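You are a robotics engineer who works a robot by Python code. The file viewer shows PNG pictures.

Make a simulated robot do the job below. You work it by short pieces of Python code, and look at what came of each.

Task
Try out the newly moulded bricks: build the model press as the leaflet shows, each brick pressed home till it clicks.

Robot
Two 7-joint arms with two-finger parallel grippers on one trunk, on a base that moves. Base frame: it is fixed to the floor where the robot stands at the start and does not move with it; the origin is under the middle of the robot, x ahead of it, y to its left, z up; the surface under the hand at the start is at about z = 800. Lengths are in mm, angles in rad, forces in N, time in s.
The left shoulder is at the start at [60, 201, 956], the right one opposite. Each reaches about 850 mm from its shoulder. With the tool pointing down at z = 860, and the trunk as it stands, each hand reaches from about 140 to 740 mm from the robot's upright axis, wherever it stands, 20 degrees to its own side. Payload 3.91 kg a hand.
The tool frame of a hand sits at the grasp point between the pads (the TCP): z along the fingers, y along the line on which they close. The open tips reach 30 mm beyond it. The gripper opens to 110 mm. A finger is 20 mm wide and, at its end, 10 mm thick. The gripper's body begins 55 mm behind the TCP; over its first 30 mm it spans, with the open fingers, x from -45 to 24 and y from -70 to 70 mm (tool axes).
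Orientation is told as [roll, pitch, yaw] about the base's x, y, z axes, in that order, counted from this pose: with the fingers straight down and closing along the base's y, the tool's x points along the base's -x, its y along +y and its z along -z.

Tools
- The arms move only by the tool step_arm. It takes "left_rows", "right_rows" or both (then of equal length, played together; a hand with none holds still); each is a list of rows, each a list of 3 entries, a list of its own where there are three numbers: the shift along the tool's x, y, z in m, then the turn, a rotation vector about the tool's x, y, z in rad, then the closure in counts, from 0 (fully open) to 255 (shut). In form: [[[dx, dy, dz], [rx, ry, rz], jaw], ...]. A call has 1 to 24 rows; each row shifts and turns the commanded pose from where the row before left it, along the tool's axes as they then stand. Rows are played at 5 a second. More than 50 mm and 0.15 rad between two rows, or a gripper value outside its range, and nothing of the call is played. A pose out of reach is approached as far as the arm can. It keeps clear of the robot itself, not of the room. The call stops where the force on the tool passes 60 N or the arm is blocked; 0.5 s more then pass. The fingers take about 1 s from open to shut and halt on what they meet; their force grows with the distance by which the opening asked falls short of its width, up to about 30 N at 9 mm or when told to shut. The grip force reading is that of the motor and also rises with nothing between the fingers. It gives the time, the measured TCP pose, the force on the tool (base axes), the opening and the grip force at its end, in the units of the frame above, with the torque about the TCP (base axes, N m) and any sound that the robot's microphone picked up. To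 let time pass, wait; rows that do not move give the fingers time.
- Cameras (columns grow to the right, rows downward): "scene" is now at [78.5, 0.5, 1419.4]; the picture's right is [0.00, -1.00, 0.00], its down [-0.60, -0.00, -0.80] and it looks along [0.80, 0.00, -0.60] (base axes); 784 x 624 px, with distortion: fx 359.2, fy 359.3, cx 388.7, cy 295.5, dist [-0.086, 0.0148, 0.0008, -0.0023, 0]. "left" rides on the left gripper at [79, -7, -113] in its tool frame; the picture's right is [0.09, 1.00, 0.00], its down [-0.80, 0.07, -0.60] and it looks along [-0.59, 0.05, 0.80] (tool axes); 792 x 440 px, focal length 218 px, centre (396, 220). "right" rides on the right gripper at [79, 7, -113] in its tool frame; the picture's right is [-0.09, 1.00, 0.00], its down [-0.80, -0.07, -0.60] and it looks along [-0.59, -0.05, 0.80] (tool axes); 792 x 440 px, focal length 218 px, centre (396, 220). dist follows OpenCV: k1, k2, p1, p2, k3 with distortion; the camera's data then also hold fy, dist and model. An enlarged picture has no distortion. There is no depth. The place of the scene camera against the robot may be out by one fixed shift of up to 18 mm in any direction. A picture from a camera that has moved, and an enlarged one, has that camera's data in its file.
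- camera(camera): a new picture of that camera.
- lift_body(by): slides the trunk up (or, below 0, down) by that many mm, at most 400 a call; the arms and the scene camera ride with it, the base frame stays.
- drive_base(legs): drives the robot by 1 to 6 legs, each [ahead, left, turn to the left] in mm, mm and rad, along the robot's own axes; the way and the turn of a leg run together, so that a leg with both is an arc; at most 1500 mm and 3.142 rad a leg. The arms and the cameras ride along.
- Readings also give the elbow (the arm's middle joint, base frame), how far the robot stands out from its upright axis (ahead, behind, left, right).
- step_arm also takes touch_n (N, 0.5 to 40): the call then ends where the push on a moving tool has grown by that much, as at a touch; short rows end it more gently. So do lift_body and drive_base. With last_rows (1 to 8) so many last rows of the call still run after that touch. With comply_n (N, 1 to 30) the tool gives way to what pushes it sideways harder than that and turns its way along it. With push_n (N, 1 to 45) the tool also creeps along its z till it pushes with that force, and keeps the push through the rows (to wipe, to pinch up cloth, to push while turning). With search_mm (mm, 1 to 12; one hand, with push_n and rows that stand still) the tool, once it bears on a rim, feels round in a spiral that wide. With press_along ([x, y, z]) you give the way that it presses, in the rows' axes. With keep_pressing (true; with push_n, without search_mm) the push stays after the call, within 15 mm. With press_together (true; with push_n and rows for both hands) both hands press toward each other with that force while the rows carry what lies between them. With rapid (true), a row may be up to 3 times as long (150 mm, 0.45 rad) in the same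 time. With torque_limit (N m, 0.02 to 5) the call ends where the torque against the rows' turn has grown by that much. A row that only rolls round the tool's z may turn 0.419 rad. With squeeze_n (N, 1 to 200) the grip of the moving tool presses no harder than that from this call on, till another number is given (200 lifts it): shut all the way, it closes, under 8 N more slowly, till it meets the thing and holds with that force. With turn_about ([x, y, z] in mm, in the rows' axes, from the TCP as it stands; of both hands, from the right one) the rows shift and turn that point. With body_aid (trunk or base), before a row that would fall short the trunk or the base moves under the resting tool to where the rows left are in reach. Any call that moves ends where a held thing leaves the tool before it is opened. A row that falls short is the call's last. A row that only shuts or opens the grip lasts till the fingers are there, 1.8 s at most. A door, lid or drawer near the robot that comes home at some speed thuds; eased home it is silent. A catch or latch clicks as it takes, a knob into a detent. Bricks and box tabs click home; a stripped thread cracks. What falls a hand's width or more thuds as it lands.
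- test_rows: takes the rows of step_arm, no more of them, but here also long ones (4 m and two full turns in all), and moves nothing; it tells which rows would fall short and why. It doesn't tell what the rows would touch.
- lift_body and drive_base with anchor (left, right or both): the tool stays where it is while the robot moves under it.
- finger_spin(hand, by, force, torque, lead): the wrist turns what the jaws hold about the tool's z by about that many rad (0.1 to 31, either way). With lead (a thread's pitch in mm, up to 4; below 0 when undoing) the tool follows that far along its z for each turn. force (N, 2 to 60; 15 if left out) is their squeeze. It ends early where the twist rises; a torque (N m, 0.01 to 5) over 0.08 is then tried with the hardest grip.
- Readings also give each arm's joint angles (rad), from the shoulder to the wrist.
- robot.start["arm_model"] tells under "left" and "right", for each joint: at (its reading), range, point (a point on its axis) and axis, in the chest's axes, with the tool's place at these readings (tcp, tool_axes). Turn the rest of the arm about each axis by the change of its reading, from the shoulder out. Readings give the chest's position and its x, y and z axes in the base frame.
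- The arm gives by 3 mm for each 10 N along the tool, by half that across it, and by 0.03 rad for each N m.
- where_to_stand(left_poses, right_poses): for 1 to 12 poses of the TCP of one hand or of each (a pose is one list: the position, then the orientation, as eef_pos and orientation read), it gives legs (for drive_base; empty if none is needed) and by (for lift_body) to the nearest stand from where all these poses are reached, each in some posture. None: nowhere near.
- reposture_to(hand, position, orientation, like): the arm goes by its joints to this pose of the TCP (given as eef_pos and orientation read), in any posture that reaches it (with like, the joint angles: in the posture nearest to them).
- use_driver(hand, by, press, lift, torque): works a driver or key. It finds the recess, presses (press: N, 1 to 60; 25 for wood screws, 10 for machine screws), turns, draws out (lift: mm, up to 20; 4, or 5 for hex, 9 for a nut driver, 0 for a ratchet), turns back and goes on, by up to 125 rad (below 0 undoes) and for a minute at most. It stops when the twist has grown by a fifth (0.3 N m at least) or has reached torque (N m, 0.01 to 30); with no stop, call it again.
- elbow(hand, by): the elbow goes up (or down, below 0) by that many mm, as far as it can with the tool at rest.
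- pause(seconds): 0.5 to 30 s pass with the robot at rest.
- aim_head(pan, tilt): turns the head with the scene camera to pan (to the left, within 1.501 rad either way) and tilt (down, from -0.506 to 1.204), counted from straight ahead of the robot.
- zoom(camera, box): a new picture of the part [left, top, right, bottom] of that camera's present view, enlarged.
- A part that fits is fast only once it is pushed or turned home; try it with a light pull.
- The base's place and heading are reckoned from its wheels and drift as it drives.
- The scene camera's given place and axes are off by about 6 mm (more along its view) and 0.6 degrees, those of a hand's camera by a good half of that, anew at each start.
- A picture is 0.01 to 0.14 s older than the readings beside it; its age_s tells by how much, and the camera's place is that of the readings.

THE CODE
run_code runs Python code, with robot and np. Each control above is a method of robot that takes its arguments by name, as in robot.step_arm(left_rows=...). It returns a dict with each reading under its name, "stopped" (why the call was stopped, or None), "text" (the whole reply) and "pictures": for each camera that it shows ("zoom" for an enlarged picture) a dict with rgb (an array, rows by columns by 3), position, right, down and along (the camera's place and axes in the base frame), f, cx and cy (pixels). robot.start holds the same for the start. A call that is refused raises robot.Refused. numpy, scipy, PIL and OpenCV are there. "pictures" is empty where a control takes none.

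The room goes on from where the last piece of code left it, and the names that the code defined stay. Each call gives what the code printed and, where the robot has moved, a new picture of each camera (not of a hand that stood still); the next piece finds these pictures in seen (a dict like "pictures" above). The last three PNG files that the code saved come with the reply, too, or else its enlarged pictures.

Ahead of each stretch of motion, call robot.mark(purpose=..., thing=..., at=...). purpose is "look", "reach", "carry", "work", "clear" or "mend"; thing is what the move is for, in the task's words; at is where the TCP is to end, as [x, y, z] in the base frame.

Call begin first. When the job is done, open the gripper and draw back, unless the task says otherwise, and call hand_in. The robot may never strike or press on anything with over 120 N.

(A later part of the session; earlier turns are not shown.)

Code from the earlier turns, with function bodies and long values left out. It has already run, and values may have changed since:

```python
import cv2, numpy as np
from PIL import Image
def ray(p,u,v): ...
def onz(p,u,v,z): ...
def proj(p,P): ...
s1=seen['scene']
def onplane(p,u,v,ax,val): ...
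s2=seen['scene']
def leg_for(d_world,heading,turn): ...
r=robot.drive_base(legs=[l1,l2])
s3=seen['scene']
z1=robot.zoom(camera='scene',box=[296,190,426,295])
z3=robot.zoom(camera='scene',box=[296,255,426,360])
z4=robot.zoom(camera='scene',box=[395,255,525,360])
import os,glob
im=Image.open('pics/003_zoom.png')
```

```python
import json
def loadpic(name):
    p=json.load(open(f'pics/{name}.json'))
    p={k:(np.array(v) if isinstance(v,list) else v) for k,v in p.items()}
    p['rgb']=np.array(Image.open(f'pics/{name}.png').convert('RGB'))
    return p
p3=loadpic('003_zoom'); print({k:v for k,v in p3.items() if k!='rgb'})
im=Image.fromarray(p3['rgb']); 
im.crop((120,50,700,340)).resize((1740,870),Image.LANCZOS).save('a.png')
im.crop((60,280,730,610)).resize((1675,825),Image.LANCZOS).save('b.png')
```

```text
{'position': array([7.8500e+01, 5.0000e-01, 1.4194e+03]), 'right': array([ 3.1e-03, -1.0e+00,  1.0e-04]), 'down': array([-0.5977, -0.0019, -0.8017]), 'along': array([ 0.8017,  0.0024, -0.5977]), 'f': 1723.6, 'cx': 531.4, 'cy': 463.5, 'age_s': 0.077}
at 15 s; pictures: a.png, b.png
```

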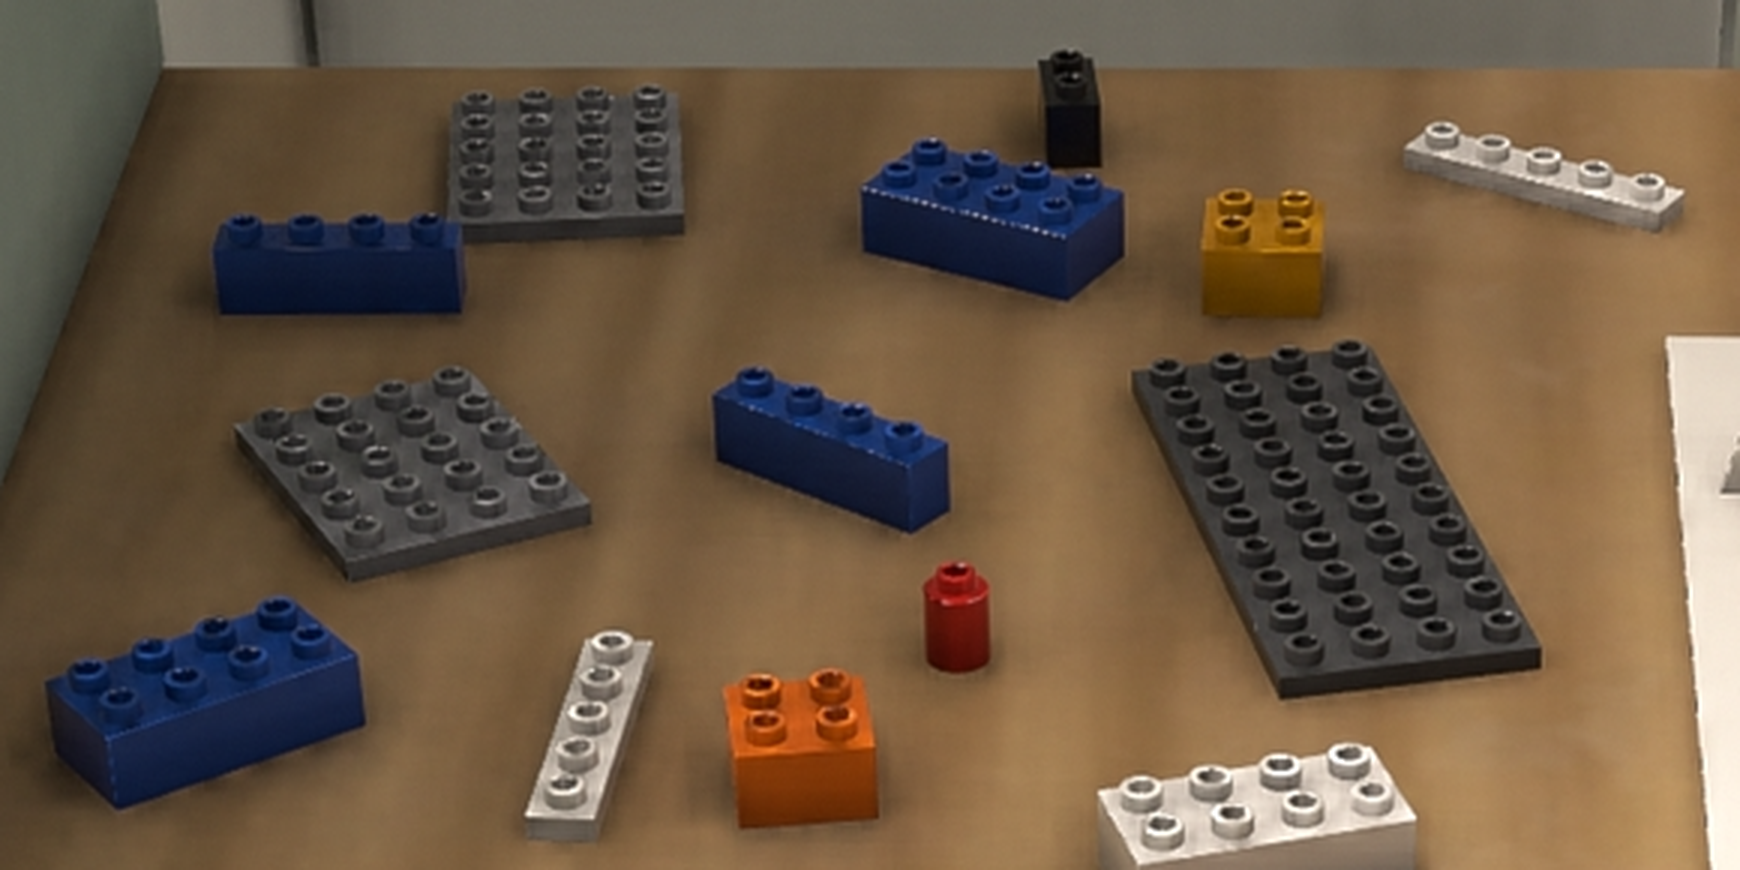

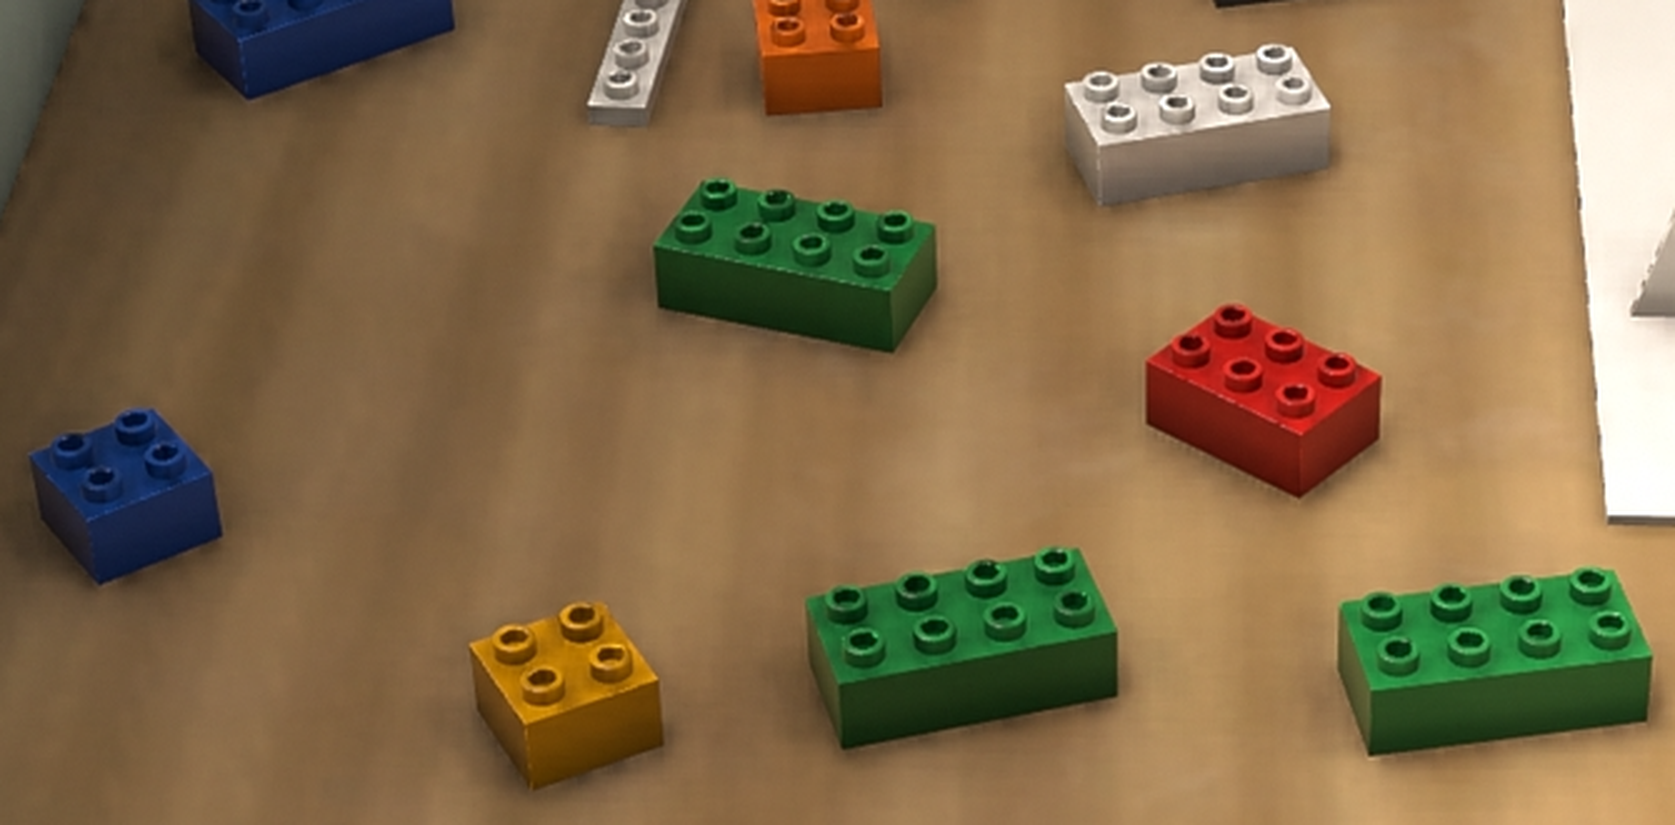

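```python
A=lambda u,v:(120+u/3,50+v/3)
B=lambda u,v:(60+u/2.5,280+v/2.5)
HB,HP,HS=19.2,6.4,4.0
# corner studs: first two along the long side
C={'base':([A(1304,645),A(1167,369),A(1350,350),A(1502,622)],HP),
'greyA':([A(363,526),A(272,418),A(451,377),A(548,484)],HP),
'greyB':([A(476,198),A(477,100),A(649,95),A(653,191)],HP),
'b14A':([A(756,378),A(903,433)],HB),
'b14B':([A(244,225),A(428,223)],HB),
'b24A':([A(118,698),A(310,636),A(276,608),A(88,670)],HB),
'b24B':([A(897,171),A(1055,206),A(1085,185),A(929,149)],HB),
'yelB':([A(1233,228),A(1294,228),A(1295,200),A(1235,199)],HB),
'black':([A(1071,79),A(1066,59)],HB),
'w15B':([A(1441,131),A(1647,183)],HP),
'w15A':([A(565,789),A(612,641)],HP),
'orange':([A(765,723),A(835,717),A(829,681),A(761,686)],HB),
'redr':([A(957,572)],HB),
'white':([B(1118,113),B(1293,86),B(1274,54),B(1100,81)],HB),
'g3':([B(692,223),B(871,257),B(895,221),B(718,189)],HB),
'g2':([B(863,640),B(1074,603),B(1054,560),B(846,599)],HB),
'g1':([B(1398,650),B(1610,624),B(1589,580),B(1381,606)],HB),
'yelA':([B(543,679),B(610,657),B(581,615),B(513,638)],HB),
'x_blue':([B(102,479),B(166,455),B(134,422),B(70,445)],HB),
'x_red':([B(1190,346),B(1295,395),B(1336,366),B(1232,315)],HB)}
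BR={}
for n,(pts,h) in C.items():
    P=np.array([onz(p3,*uv,800+h+HS) for uv in pts])
    c=P.mean(0)
    if len(P)>1:
        d=P[1]-P[0]
        if len(P)==4: d=(d+P[2]-P[3])/2
        yaw=np.arctan2(d[1],d[0]); L=np.linalg.norm(d)
        W=np.linalg.norm(P[3]-P[0]) if len(P)==4 else 0
    else: yaw=L=W=0
    BR[n]=np.array([c[0],c[1],yaw])
    print(n,c[:2].round(1),round(np.degrees(yaw),1),round(L,1),round(W,1))
```

```text
base [1202.4  -19. ] 13.6 142.9 47.8
greyA [1222.4  208.7] 28.7 63.8 47.5
greyB [1399.2  189. ] 6.5 62.8 47.6
b14A [1222.   103.8] -127.1 47.8 0
b14B [1323.   239.6] -88.4 48.1 0
b24A [1101.3  239.2] -54.1 47.7 15.2
b24B [1351.6   69.1] -116.9 47.9 15.8
yelB [1329.9   -3.6] -90.9 15.9 17.4
black [1421.2   50.5] 7.6 13.4 0
w15B [1392.6  -80.2] -121.0 64.1 0
w15A [1096.2  150.8] -3.5 65.6 0
orange [1080.   101.4] -80.9 15.5 16.2
redr [1139.    68.4] 0.0 0 0
white [1042.8   -1.4] -73.5 47.7 16.5
g3 [976.7  99.4] -107.9 47.9 16.4
g2 [825.5  51.2] -73.4 47.8 15.1
g1 [820.8 -67.1] -78.8 47.8 15.7
yelA [808.9 137.5] -60.5 15.9 16.3
x_blue [880.7 249. ] -54.8 15.9 16.6
x_red [919.7 -17.2] -129.8 32.2 16.5
at 15 s; pictures: none, as the robot has not moved
```

```python
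zh1=robot.zoom(camera='scene',box=[440,150,650,330])
zh2=robot.zoom(camera='scene',box=[150,170,340,335])
def tri(obs):
    M=np.zeros((3,3));b=np.zeros(3)
    for p,u,v in obs:
        d=ray(p,u,v);o=np.array(p['position']);Q=np.eye(3)-np.outer(d,d);M+=Q;b+=Q@o
    X=np.linalg.solve(M,b)
    return X,[round(float(np.linalg.norm(np.cross(X-np.array(p['position']),ray(p,u,v)))),1) for p,u,v in obs]
p2=loadpic('002_zoom');p16=loadpic('016_zoom')
print('leaf top left',tri([(p2,567,224),(p16,143,251),(z1['pictures']['zoom'],18,29)]))
print('leaf top right',tri([(p2,525,51),(p16,388,45)]))
print('leaf bottom right',tri([(p16,624,352),(z4['pictures']['zoom'],694,612)]))
print('leaf bottom left',tri([(p16,495,612),(z3['pictures']['zoom'],48,552)]))
for uv in [(240,620),(300,555),(380,490),(476,535),(546,590),(535,624)]:
    print(uv,onz(s1,*uv,800).round(),onz(s1,*uv,610).round())
for uv in [(245,555),(300,537),(390,526),(480,535),(535,553)]:
    print(uv,(onz(s2,*uv,800)-[10,-661,0]).round(),(onz(s2,*uv,610)-[10,-661,0]).round())
for uv in [(213,477),(219,470),(485,484),(497,484),(547,485),(558,542)]:
    print(uv,onz(s3,*uv,0).round())
```

```text
leaf top left (array([ 885.32733341, -142.21938058, 1066.97789394]), [4.4, 4.5, 2.0])
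leaf top right (array([1315.6776571 , -153.63000726, 1061.37486481]), [2.0, 2.0])
leaf bottom right (array([1298.29569295, -302.54088452,  809.78443251]), [3.5, 3.5])
leaf bottom left (array([ 881.85834494, -292.89831952,  809.64006612]), [0.2, 0.2])
(240, 620) [182.  44. 800.] [229.  81. 610.]
(300, 555) [177. -58. 800.] [222. -52. 610.]
(380, 490) [ 145. -197.  800.] [ 180. -235.  610.]
(476, 535) [  -6. -234.  800.] [ -18. -284.  610.]
(546, 590) [-118. -233.  800.] [-165. -283.  610.]
(535, 624) [-121. -190.  800.] [-170. -226.  610.]
(245, 555) [138. 206. 800.] [160. 271. 610.]
(300, 537) [164. 132. 800.] [194. 172. 610.]
(390, 526) [181.   1. 800.] [217.   1. 610.]
(480, 535) [ 170. -131.  800.] [ 202. -172.  610.]
(535, 553) [ 145. -207.  800.] [ 169. -273.  610.]
(213, 477) [ 399. -331.    0.]
(219, 470) [ 413. -304.    0.]
(485, 484) [1412. -301.    0.]
(497, 484) [1456. -300.    0.]
(547, 485) [1644. -300.    0.]
(558, 542) [1641. -487.    0.]
at 15 s; pictures: 026_zoom.png, 027_zoom.png
```

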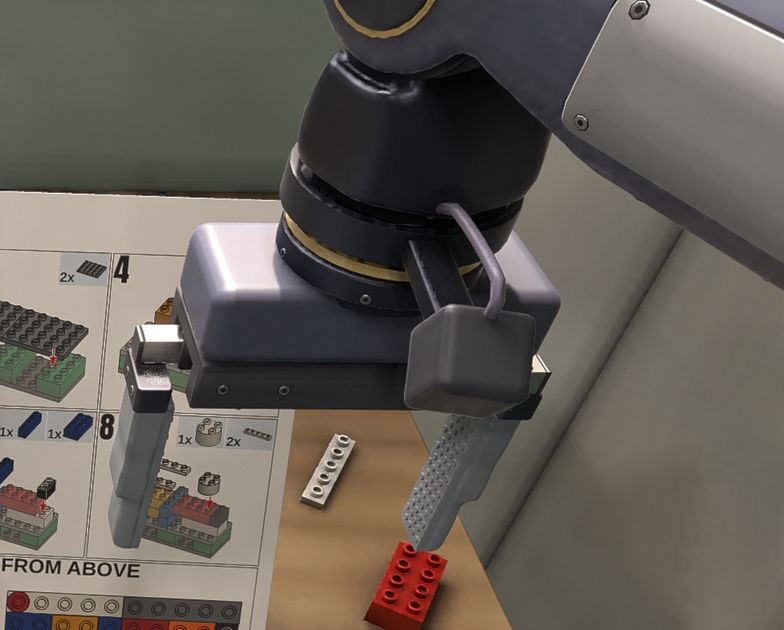

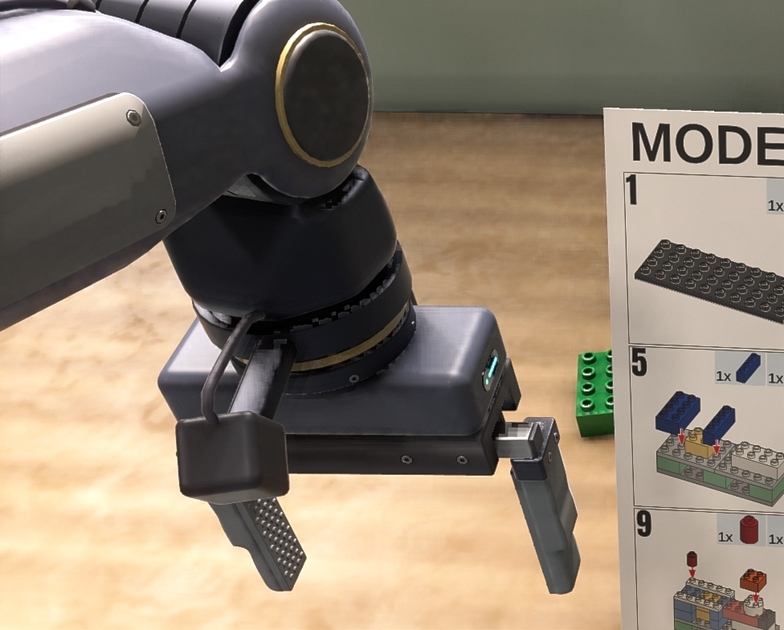

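```python
from scipy.spatial.transform import Rotation as Rot, Slerp
from scipy.optimize import least_squares, minimize
R0=np.diag([-1.,1,-1])
def Rof(o): return Rot.from_euler('xyz',o).as_matrix()@R0
def oof(R): return Rot.from_matrix(R@R0).as_euler('xyz')
def Ryaw(y): return Rof([0,0,y])
ST=dict(r)  # last readings
def upd(r):
    global ST
    ST={**ST,**{k:v for k,v in r.items() if k!='pictures'}}
    return r
def pose(h,r=None):
    r=r or ST
    return np.array(r[h+'_eef_pos'],float),Rof(r[h+'_orientation'])
for h in ('left','right'):
    p,R=pose(h); c=seen[h]
    print(h,R.T@(c['position']-p),R.T@c['right'],R.T@c['down'],R.T@c['along'])
AM=robot.start['arm_model']
def fk(h,q):
    m=AM[h]; Rr=np.eye(3); t=np.zeros(3); pts=[]
    for i in range(7):
        a=np.array(m['axis'][i]);a=a/np.linalg.norm(a);p=np.array(m['point'][i])
        pts.append(Rr@p+t)
        Ri=Rot.from_rotvec(a*(q[i]-m['at'][i])).as_matrix()
        t=Rr@(p-Ri@p)+t; Rr=Rr@Ri
    return np.array(pts),Rr@np.array(m['tcp'])+t,Rr@np.array(m['tool_axes']).T
def chest(r=None):
    r=r or ST
    return np.array(r['chest position']),np.array(r['chest axes']).T
def armpts(h,r=None):
    r=r or ST
    c,Rc=chest(r); pts,tcp,R=fk(h,r[h+'_joint angles'])
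    return pts@Rc.T+c,Rc@tcp+c,Rc@R
print(armpts('right')[0].round(),armpts('right')[1])
for uv in [(48,363),(150,367),(250,371),(350,374),(450,377),(550,378),(604,378)]:
    print(onz(s3,*uv,800).round())
Image.fromarray(s3['rgb']).crop((30,330,630,400)).resize((1800,210),Image.LANCZOS).save('a.png')
```

```text
left [  76.38007757   -6.18403696 -113.02367645] [0.09009562 0.99592419 0.0015901 ] [-0.80145456  0.073434   -0.59350175] [-0.5912456   0.05218488  0.80490916]
right [  79.12603205    8.19473978 -111.47137432] [-0.08789983  0.99612083 -0.00125982] [-0.80004002 -0.0713138  -0.59573178] [-0.59348647 -0.05133823  0.8032749 ]
[[1221. -718.  804.]
 [1276. -715.  956.]
 [1304. -693. 1051.]
 [1369. -643. 1273.]
 [1323. -555. 1276.]
 [1225. -366. 1284.]
 [1225. -366. 1214.]] [1225.3658935  -366.11576968 1078.71520396]
[ 341. -361.  800.]
[ 575. -353.  800.]
[ 785. -349.  800.]
[ 982. -344.  800.]
[1176. -342.  800.]
[1373. -338.  800.]
[1484. -335.  800.]
at 15 s; pictures: a.png
```

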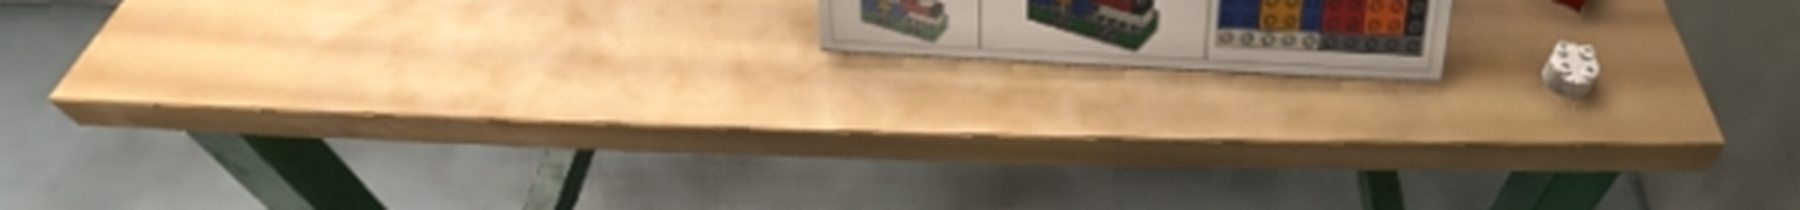

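```python
for h in ('left','right'):
    p,R=pose(h,robot.start); c=robot.start['pictures'][h]
    print(h,R.T@(c['position']-p),R.T@c['right'],R.T@c['along'])
def drive_to(x,y,hd):
    cx,cy,ch=ST['robot x, y, heading']
    return upd(robot.drive_base(legs=[leg_for([x-cx,y-cy],ch,hd-ch)]))
robot.mark(purpose='reach',thing='base plate',at=[1150,-160,1265])
r=upd(robot.lift_body(by=185))
print(r['text'])
za=robot.zoom(camera='scene',box=[420,240,560,360])
```

```text
left [  77.33130709   -5.5357401  -112.84008386] [ 0.08500689  0.99638347 -0.00252637] [-0.59355962  0.05271116  0.80306218]
right [  79.31990211    5.46645288 -112.64710836] [-0.08819618  0.99611173 -0.0010725 ] [-0.59355502 -0.05168893  0.80306659]
t: 18.2
left_eef_pos: [830.2, -349.6, 1176.1]
left_orientation: [0.0, 0.003, 1.617]
left_contact_force: [-0.7, 0.3, 0.0]
left_wrist_torque: [0.05, -0.04, 0.0]
left_width: 110.0
left_grasp_force: 0.1
left_joint angles: [-0.147, 0.269, 0.003, 1.595, -0.356, 1.346, 0.241]
left_elbow: [770.5, -648.7, 1451.0]
right_eef_pos: [1227.3, -363.6, 1263.2]
right_orientation: [-0.001, 0.003, 1.619]
right_contact_force: [1.0, 0.0, 0.1]
right_wrist_torque: [-0.01, -0.04, 0.01]
right_width: 110.0
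right_grasp_force: 0.1
right_joint angles: [-0.258, 0.208, 0.159, 1.477, -0.353, 1.607, 0.431]
right_elbow: [1372.7, -643.7, 1459.9]
trunk travel left (down, up): [-585.0, 5.0]
robot x, y, heading: [1080.7, -783.3, 1.62]
stands out: [492.0, 287.0, 368.0, 372.0]
chest position: [1079.9, -781.9, 1140.0]
chest axes: [[-0.0474, 0.9989, -0.0016], [-0.9989, -0.0474, -0.0001], [-0.0002, 0.0016, 1.0]]
head pan, tilt: [0.0, 0.798]
at 18 s; pictures: scene, right, left, 029_zoom.png
```

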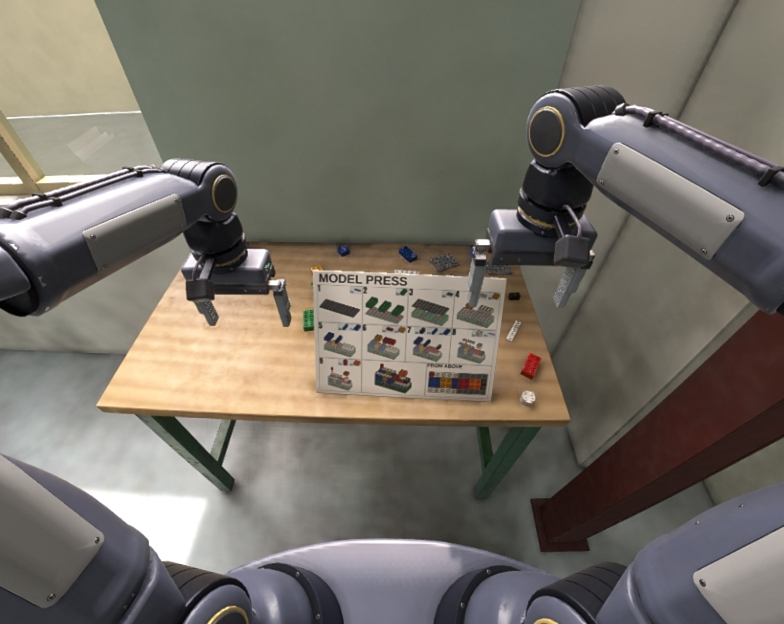

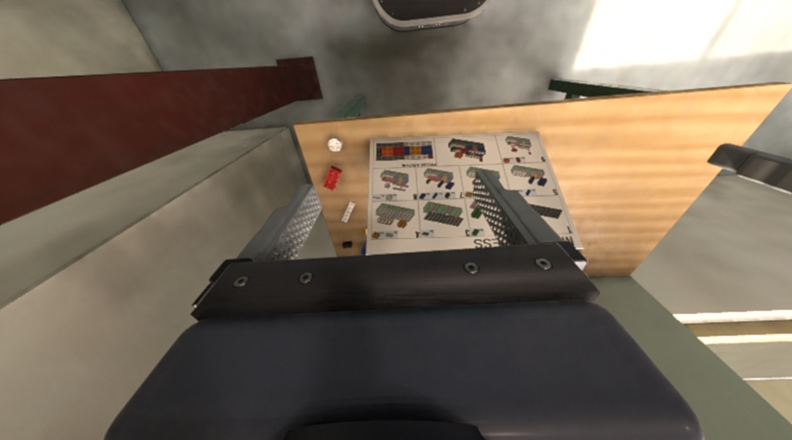

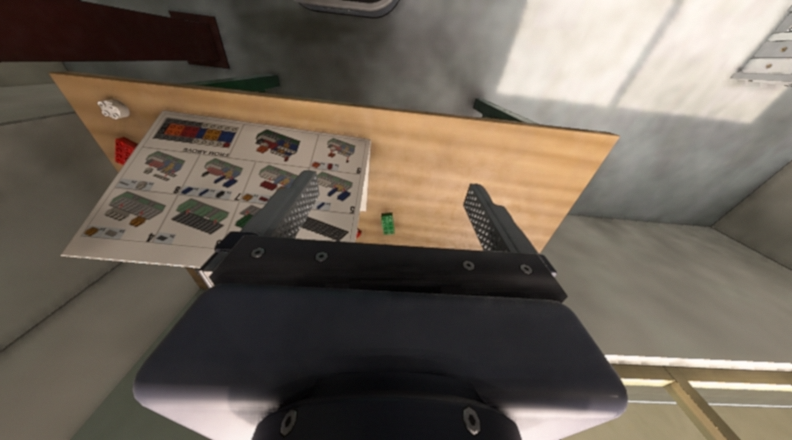

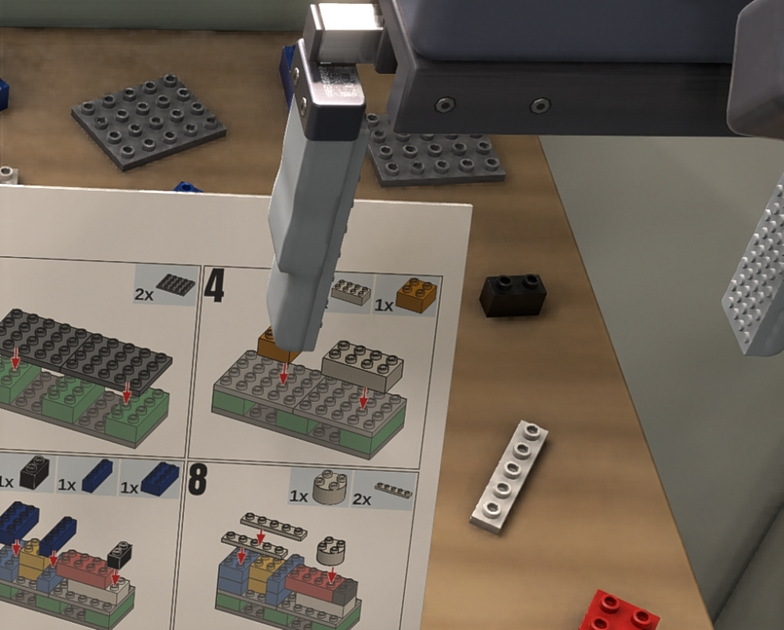

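```python
s4=seen['scene']
for uv in [(99,406),(330,412),(569,416),(200,242),(450,247)]: print(onz(s4,*uv,800).round())
robot.mark(purpose='reach',thing='base plate',at=[1150,-160,1265])
r=drive_to(985,-572,1.585)
print(r['text'])
```

```text
[ 345. -361.  800.]
[ 920. -336.  800.]
[1485. -325.  800.]
[333. 293. 800.]
[1244.  301.  800.]
t: 20.3
left_eef_pos: [756.2, -124.4, 1177.0]
left_orientation: [0.001, 0.005, 1.578]
left_contact_force: [-0.1, -0.2, 0.1]
left_wrist_torque: [-0.02, -0.03, -0.03]
left_width: 110.0
left_grasp_force: 0.0
left_joint angles: [-0.147, 0.271, 0.003, 1.592, -0.356, 1.349, 0.243]
left_elbow: [686.1, -422.6, 1451.0]
right_eef_pos: [1153.4, -155.3, 1262.0]
right_orientation: [0.0, 0.005, 1.578]
right_contact_force: [0.5, 0.1, 0.0]
right_wrist_torque: [0.0, -0.03, 0.0]
right_width: 110.0
right_grasp_force: 0.0
right_joint angles: [-0.258, 0.209, 0.159, 1.475, -0.353, 1.607, 0.431]
right_elbow: [1283.4, -440.5, 1456.8]
trunk travel left (down, up): [-585.0, 5.0]
robot x, y, heading: [988.0, -568.9, 1.578]
stands out: [493.0, 287.0, 368.0, 372.0]
chest position: [986.8, -566.6, 1140.4]
chest axes: [[-0.007, 1.0, -0.002], [-1.0, -0.007, -0.0002], [-0.0002, 0.002, 1.0]]
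head pan, tilt: [0.0, 0.798]
at 20 s; pictures: scene, right, left
```

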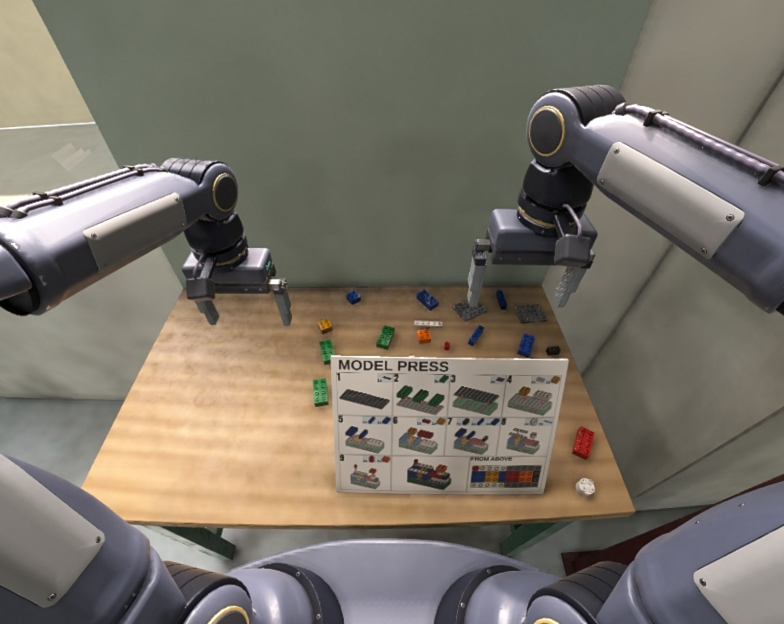

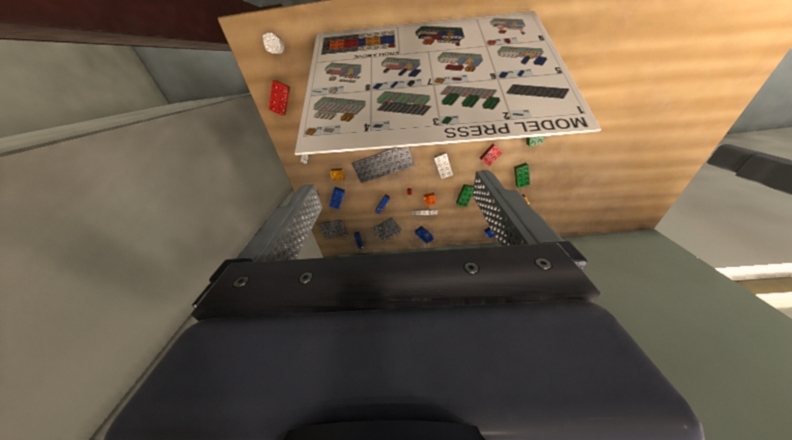

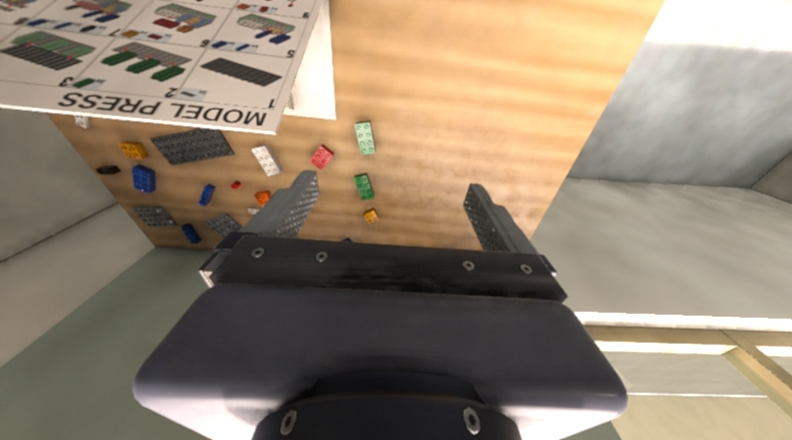

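```python
s5=seen['scene']; hr5=seen['right']; hl5=seen['left']
def Z(cam,box): return robot.zoom(camera=cam,box=[int(round(b)) for b in box])['pictures']['zoom']
zs_a=Z('scene',[295,285,445,410]); zs_b=Z('scene',[410,280,570,400]); zs_c=Z('scene',[520,400,650,505])
zs_l=Z('scene',[325,350,580,500])
zr_a=Z('right',[315,140,447,214]); zr_b=Z('right',[420,130,552,204]); zr_c=Z('right',[312,180,444,254])
zl_a=Z('left',[120,110,252,184]); zl_b=Z('left',[240,112,400,230])
Image.fromarray(zs_l['rgb']).resize((1568,1260),Image.LANCZOS).save('a.png')
Image.fromarray(zr_a['rgb']).save('b.png')
Image.fromarray(zl_b['rgb']).save('c.png')
print({k:v for k,v in zr_a.items() if k!='rgb'})
```

```text
{'position': array([1145.8, -231.8, 1374.9]), 'right': array([-0.9968,  0.0792, -0.0014]), 'down': array([0.0631, 0.8032, 0.5924]), 'along': array([ 0.048 ,  0.5904, -0.8057]), 'f': 1294.8, 'cx': 485.2, 'cy': 475.7, 'age_s': 0.079}
at 20 s; pictures: a.png, b.png, c.png
```

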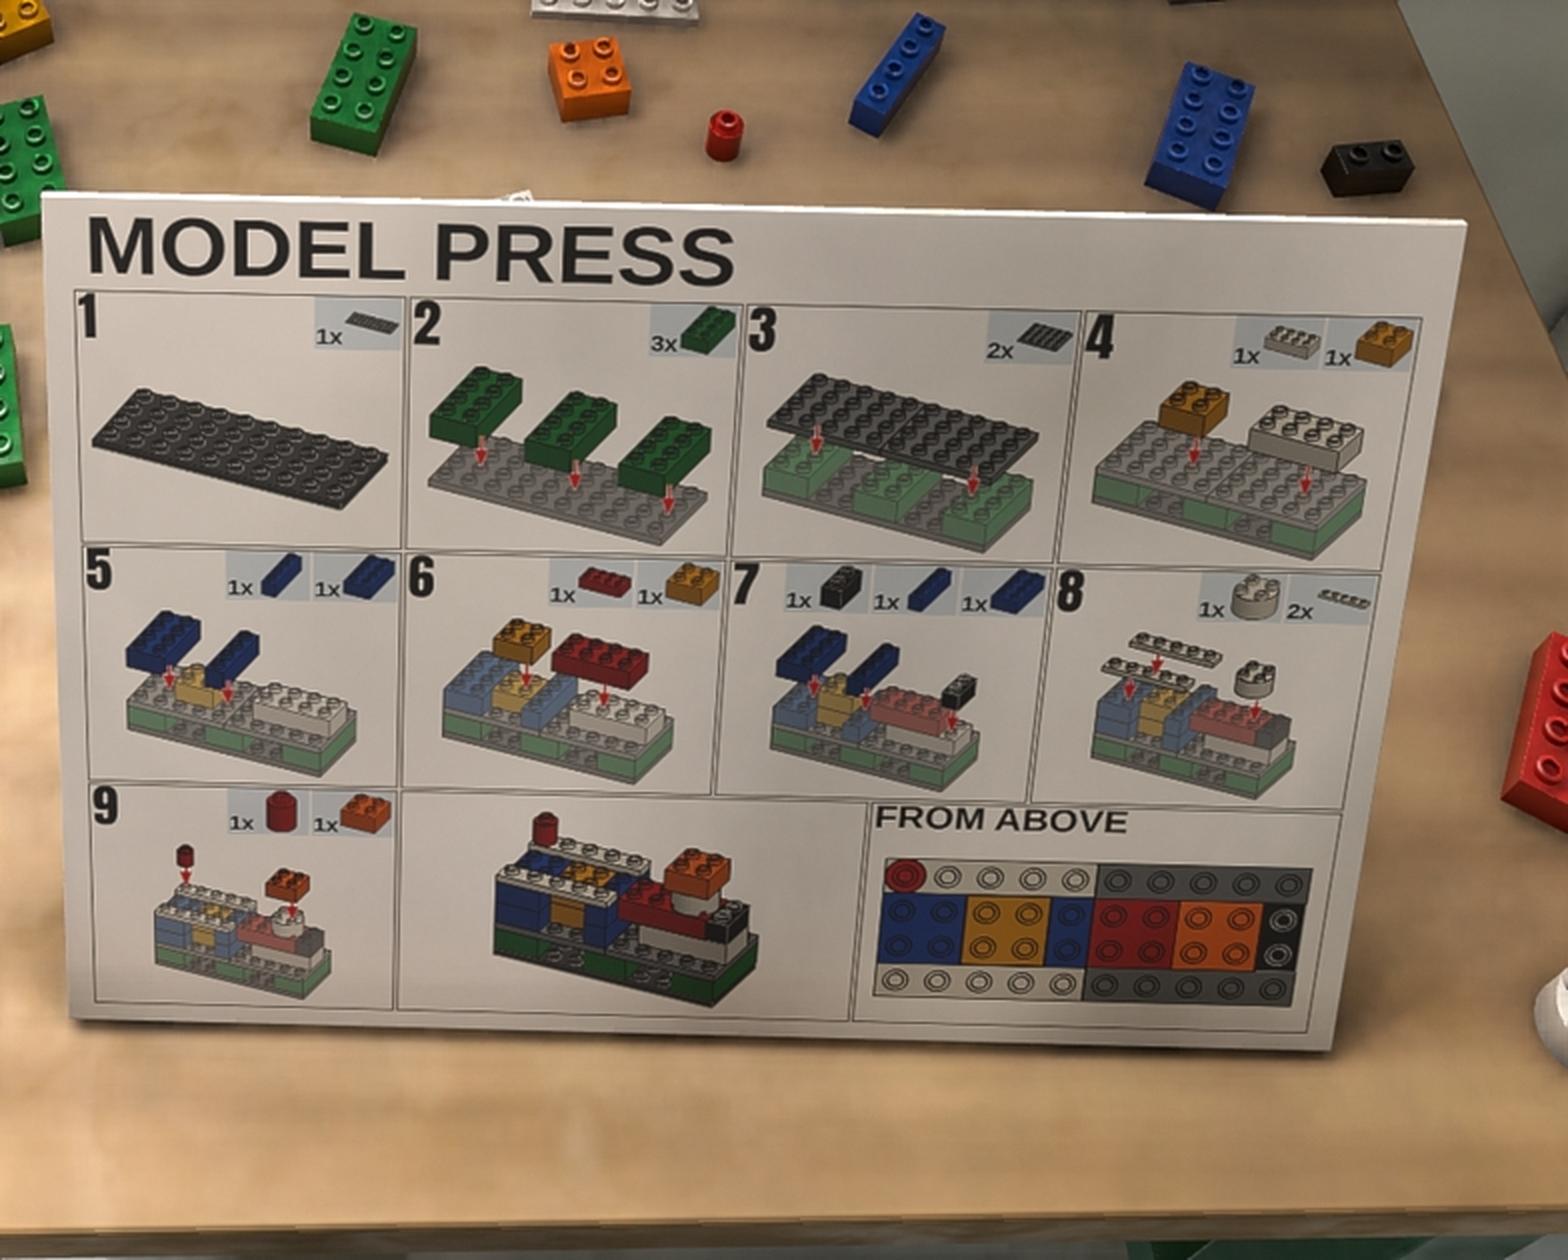

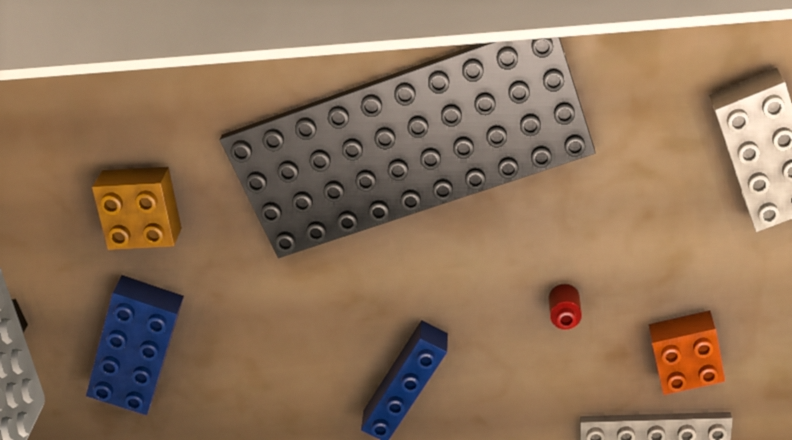

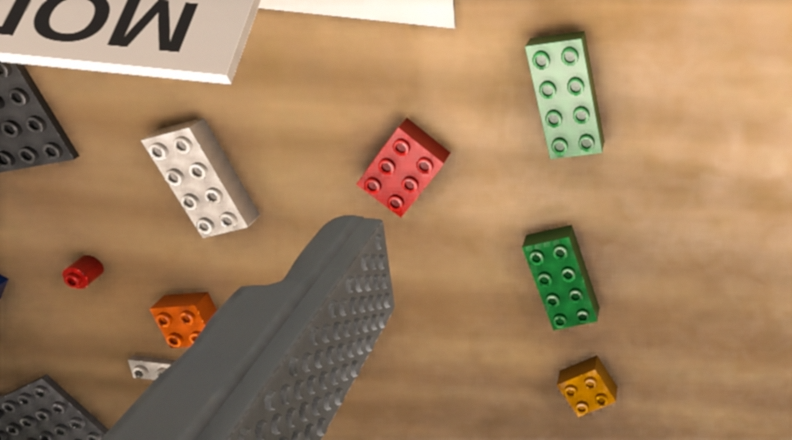

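```python
from scipy import ndimage as ndi
G=dict(P=16.0,HB=19.2,HP=6.4,HS=4.0,RO=4.7,RI=2.8,GAP=0.1)
# kind: (nx,ny,height key,round)
K={'base':(10,4,'HP',0),'greyA':(5,4,'HP',0),'greyB':(5,4,'HP',0),'b14A':(4,1,'HB',0),'b14B':(4,1,'HB',0),'b24A':(4,2,'HB',0),'b24B':(4,2,'HB',0),
'yelA':(2,2,'HB',0),'yelB':(2,2,'HB',0),'orange':(2,2,'HB',0),'black':(2,1,'HB',0),'w15A':(5,1,'HP',0),'w15B':(5,1,'HP',0),'redr':(1,1,'HB',1),'white':(4,2,'HB',0),
'g1':(4,2,'HB',0),'g2':(4,2,'HB',0),'g3':(4,2,'HB',0),'x_blue':(2,2,'HB',0),'x_red':(3,2,'HB',0),'red':(4,2,'HB',0),'whr':(2,2,'HB',1)}
def T_(p=(0,0,0),R=np.eye(3)):
    T=np.eye(4);T[:3,:3]=R;T[:3,3]=p;return T
def Rz(a): return Rot.from_euler('z',a).as_matrix()
def Txy(x,y,z,yaw): return T_((x,y,z),Rz(yaw))
def ap(T,P): return np.asarray(P)@T[:3,:3].T+T[:3,3]
def dims(n):
    nx,ny,hk,rd=K[n]; return nx*G['P']/2-G['GAP'],ny*G['P']/2-G['GAP'],G[hk]
def studs(n):
    nx,ny,hk,rd=K[n]
    return np.array([[(i-(nx-1)/2)*G['P'],(j-(ny-1)/2)*G['P']] for i in range(nx) for j in range(ny)])
def circ(c,r,z,m):
    a=np.arange(m)*2*np.pi/m+0.1
    return np.stack([c[0]+r*np.cos(a),c[1]+r*np.sin(a),np.full(m,z)],1),np.stack([-np.sin(a),np.cos(a),0*a],1)
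def seg(a,b,st=1.5):
    a=np.array(a,float);b=np.array(b,float);L=np.linalg.norm(b-a);m=max(2,int(L/st))
    t=(np.arange(m)+.5)/m
    return a+np.outer(t,b-a),np.tile((b-a)/L,(m,1))
def edges(n):
    hx,hy,h=dims(n);E=[];kinds=[]
    for s in studs(n):
        for k,e in ((0,circ(s,G['RO'],h+G['HS'],20)),(1,circ(s,G['RI'],h+G['HS'],14)),(2,circ(s,G['RO']+.02,h+.02,16))):
            E.append(e);kinds+= [k]*len(e[0])
    L=[]
    if K[n][3]:
        m=int(2*np.pi*hx/1.5);L+=[(3,circ((0,0),hx,h,m)),(4,circ((0,0),hx,0.05,m))]
    else:
        cs=[(-hx,-hy),(hx,-hy),(hx,hy),(-hx,hy)]
        for i in range(4):
            a,b=cs[i],cs[(i+1)%4]
            L+=[(3,seg((*a,h),(*b,h))),(4,seg((*a,.05),(*b,.05))),(5,seg((*a,0),(*a,h)))]
    for k,e in L: E.append(e);kinds+=[k]*len(e[0])
    return np.vstack([e[0] for e in E]),np.vstack([e[1] for e in E]),np.array(kinds)
def solids(n,T):
    hx,hy,h=dims(n);e=0.12
    S=[('cyl',T,(0,0),hx-e,e,h-e)] if K[n][3] else [('box',T,np.array([-hx+e,-hy+e,e]),np.array([hx-e,hy-e,h-e]))]
    return S+[('cyl',T,s,G['RO']-e,h-1,h+G['HS']-e) for s in studs(n)]
def hidden(P,cam,S):
    H=np.zeros(len(P),bool)
    for s in S:
        Ti=np.linalg.inv(s[1]);p=ap(Ti,P);d=ap(Ti,cam)-p;d[np.abs(d)<1e-9]=1e-9
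        if s[0]=='box':
            t1=(s[2]-p)/d;t2=(s[3]-p)/d
            lo=np.minimum(t1,t2).max(1);hi=np.maximum(t1,t2).min(1)
        else:
            q=p[:,:2]-s[2];a=(d[:,:2]**2).sum(1);b=(q*d[:,:2]).sum(1);c=(q**2).sum(1)-s[3]**2
            D=b*b-a*c;sq=np.sqrt(np.maximum(D,0));z1=(s[4]-p[:,2])/d[:,2];z2=(s[5]-p[:,2])/d[:,2]
            lo=np.maximum((-b-sq)/a,np.minimum(z1,z2));hi=np.minimum((-b+sq)/a,np.maximum(z1,z2));hi[D<0]=-1
        H|=(hi>np.maximum(lo,0))&(lo<1)
    return H
def grads(pic,sig):
    key=('g',round(sig,2))
    if key not in pic:
        I=np.log(pic['rgb'].astype(np.float32)+25)
        I=cv2.GaussianBlur(I,(0,0),sig)
        gx=cv2.Sobel(I,cv2.CV_32F,1,0,ksize=3)/8*sig;gy=cv2.Sobel(I,cv2.CV_32F,0,1,ksize=3)/8*sig
        pic[key]=np.dstack([(gx*gx).mean(2),(gx*gy).mean(2),(gy*gy).mean(2)])
    return pic[key]
def bil(A,uv):
    h,w=A.shape[:2];u=np.clip(uv[:,0],0,w-1.001);v=np.clip(uv[:,1],0,h-1.001)
    i=v.astype(int);j=u.astype(int);a=(v-i)[:,None];b=(u-j)[:,None]
    return A[i,j]*(1-a)*(1-b)+A[i+1,j]*a*(1-b)+A[i,j+1]*(1-a)*b+A[i+1,j+1]*a*b
def escore(pic,P,Tn,sig,per=False):
    uv=proj(pic,P);t=proj(pic,P+0.2*Tn)-uv;t/=np.linalg.norm(t,axis=1)[:,None]+1e-9
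    J=bil(grads(pic,sig),uv);nx,ny=-t[:,1],t[:,0]
    gn=np.sqrt(np.maximum(J[:,0]*nx*nx+2*J[:,1]*nx*ny+J[:,2]*ny*ny,0))
    gt=np.sqrt(np.maximum(J[:,0]*ny*ny-2*J[:,1]*nx*ny+J[:,2]*nx*nx,0))
    f=lambda g:g/(g+0.08)
    s=f(gn)-0.7*f(gt)
    return s if per else s.mean()
def vis_pts(pic,parts,T,occ=(),use=None):
    S=list(occ)
    for n,Tp in parts: S+=solids(n,T@Tp)
    Ps,Ts,Ks=[],[],[]
    for n,Tp in parts:
        P,Tn,k=edges(n);Ps.append(ap(Tp,P));Ts.append(Tn@Tp[:3,:3].T);Ks.append(k)
    P=np.vstack(Ps);Tn=np.vstack(Ts);k=np.concatenate(Ks);W=ap(T,P);uv=proj(pic,W);h,w=pic['rgb'].shape[:2]
    ok=(uv[:,0]>3)&(uv[:,0]<w-4)&(uv[:,1]>3)&(uv[:,1]<h-4)
    if use is not None: ok&=np.isin(k,use)
    idx=np.where(ok)[0]
    ok[idx]=~hidden(W[idx],np.array(pic['position']),S)
    return P[ok],Tn[ok],k[ok]
def delta(T,d):
    D=T.copy();D[:3,:3]=Rot.from_rotvec(np.array(d[3:6])/30).as_matrix()@T[:3,:3];D[:3,3]=T[:3,3]+d[:3];return D
def fit(pics,parts,T,occ=(),dof=(0,1,5),rng=6,arng=0.06,use=None,sigs=(1.6,1.0)):
    if isinstance(pics,dict): pics=[pics]
    if isinstance(parts,str): parts=[(parts,np.eye(4))]
    def mk(T): return [(p,)+vis_pts(p,parts,T,occ,use)[:2] for p in pics]
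    def sc(V,T,sig,sub=1):
        n=sum(len(v[1]) for v in V)
        return sum(escore(p,ap(T,P[::sub]),Tn[::sub]@T[:3,:3].T,sig)*len(P) for p,P,Tn in V if len(P))/n
    V=mk(T)
    if rng>0:
        mmpp=np.linalg.norm(T[:3,3]-pics[0]['position'])/pics[0]['f'];sig=max(1.5,round(0.6/mmpp*2)/2)
        sub=max(1,sum(len(v[1]) for v in V)//500)|1
        rad=max(8,np.abs(np.vstack([v[1] for v in V])[:,:2]).max())
        angs=np.arange(-arng,arng+1e-6,min(1.2/rad,max(arng,1e-3))) if 5 in dof and arng>0 else [0]
        best=max((sc(V,delta(T,[x,y,0,0,0,a*30]),sig,sub),x,y,a) for x in np.arange(-rng,rng+.1,1.0) for y in np.arange(-rng,rng+.1,1.0) for a in angs)
        T=delta(T,[best[1],best[2],0,0,0,best[3]*30])
        sigs=(sig,)+tuple(s for s in sigs if s<sig)
    for sig in sigs:
        V=mk(T)
        def f(x):
            d=np.zeros(6);d[list(dof)]=x;return -sc(V,delta(T,d),sig)
        n=len(dof);res=minimize(f,np.zeros(n),method='Nelder-Mead',options=dict(initial_simplex=np.vstack([np.zeros(n),0.4*np.eye(n)]),xatol=0.01,fatol=1e-5,maxfev=900))
        d=np.zeros(6);d[list(dof)]=res.x;T=delta(T,d)
    return T,-res.fun
def xyyaw(T): return np.array([T[0,3],T[1,3],T[2,3],np.arctan2(T[1,0],T[0,0])])
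def show(pic,items,name,occ=(),k=2,crop=None):
    im=cv2.resize(pic['rgb'],None,fx=k,fy=k,interpolation=cv2.INTER_CUBIC).copy()
    for i,(parts,T) in enumerate(items):
        if isinstance(parts,str): parts=[(parts,np.eye(4))]
        oc=list(occ)
        for j,(pp,TT) in enumerate(items):
            if j!=i and len(items)<4:
                for n,Tp in ([(pp,np.eye(4))] if isinstance(pp,str) else pp): oc+=solids(n,TT@Tp)
        P,_,_=vis_pts(pic,parts,T,oc)
        if len(P):
            for u,v in proj(pic,ap(T,P)): cv2.circle(im,(int(round(((u+.5)*k-.5)*16)),int(round(((v+.5)*k-.5)*16))),16,[(0,255,255),(255,0,255)][i%2],-1,cv2.LINE_AA,4)
    if crop: im=im[crop[1]*k:crop[3]*k,crop[0]*k:crop[2]*k]
    Image.fromarray(im).save(name)
BR['red']=np.array([1420,-181,np.radians(80)]);BR['whr']=np.array([1400,-275,0.0])
import time;t0=time.time()
MAP={}
for pn,pic,names in (('zr_a',zr_a,['base','yelB','b24B','b14A','orange','redr']),('zl_b',zl_b,['g1','g2','yelA','white','x_red']),('zs_a',zs_a,['yelA','g3','orange','w15A','b24A'])):
    it=[]
    for n in names:
        T,s=fit(pic,n,Txy(BR[n][0],BR[n][1]+5,800,BR[n][2]),rng=14,arng=0.04)
        v=xyyaw(T);print(pn,n,(v[:2]-BR[n][:2]).round(1),round(v[3]-BR[n][2],3),round(s,3));it.append((n,T));MAP[pn,n]=T
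    show(pic,it,pn+'.png')
print(time.time()-t0)
```

```text
zr_a base [-2.1 14.2] 0.022 0.396
zr_a yelB [ 0.2 17.4] -0.005 0.442
zr_a b24B [-1.7 18.5] 0.007 0.427
zr_a b14A [-5.4 15.6] 0.037 0.451
zr_a orange [-8.3 11.8] 0.018 0.48
zr_a redr [-7.  13.4] 0.11 0.484
zl_b g1 [-5.9  5. ] 0.019 0.401
zl_b g2 [-9.   4.7] 0.035 0.402
zl_b yelA [-11.3   3.1] 0.028 0.375
zl_b white [-7.9 10.1] 0.042 0.378
zl_b x_red [-7.   7.6] 0.033 0.4
zs_a yelA [-4.2 -1.9] 0.007 0.466
zs_a g3 [-2.1 -0.1] 0.01 0.465
zs_a orange [-1.4  0.9] 0.0 0.464
zs_a w15A [-1.7  1. ] 0.001 0.455
zs_a b24A [-4.   0.3] 0.028 0.407
23.780073881149292
at 20 s; pictures: zr_a.png, zl_b.png, zs_a.png
```

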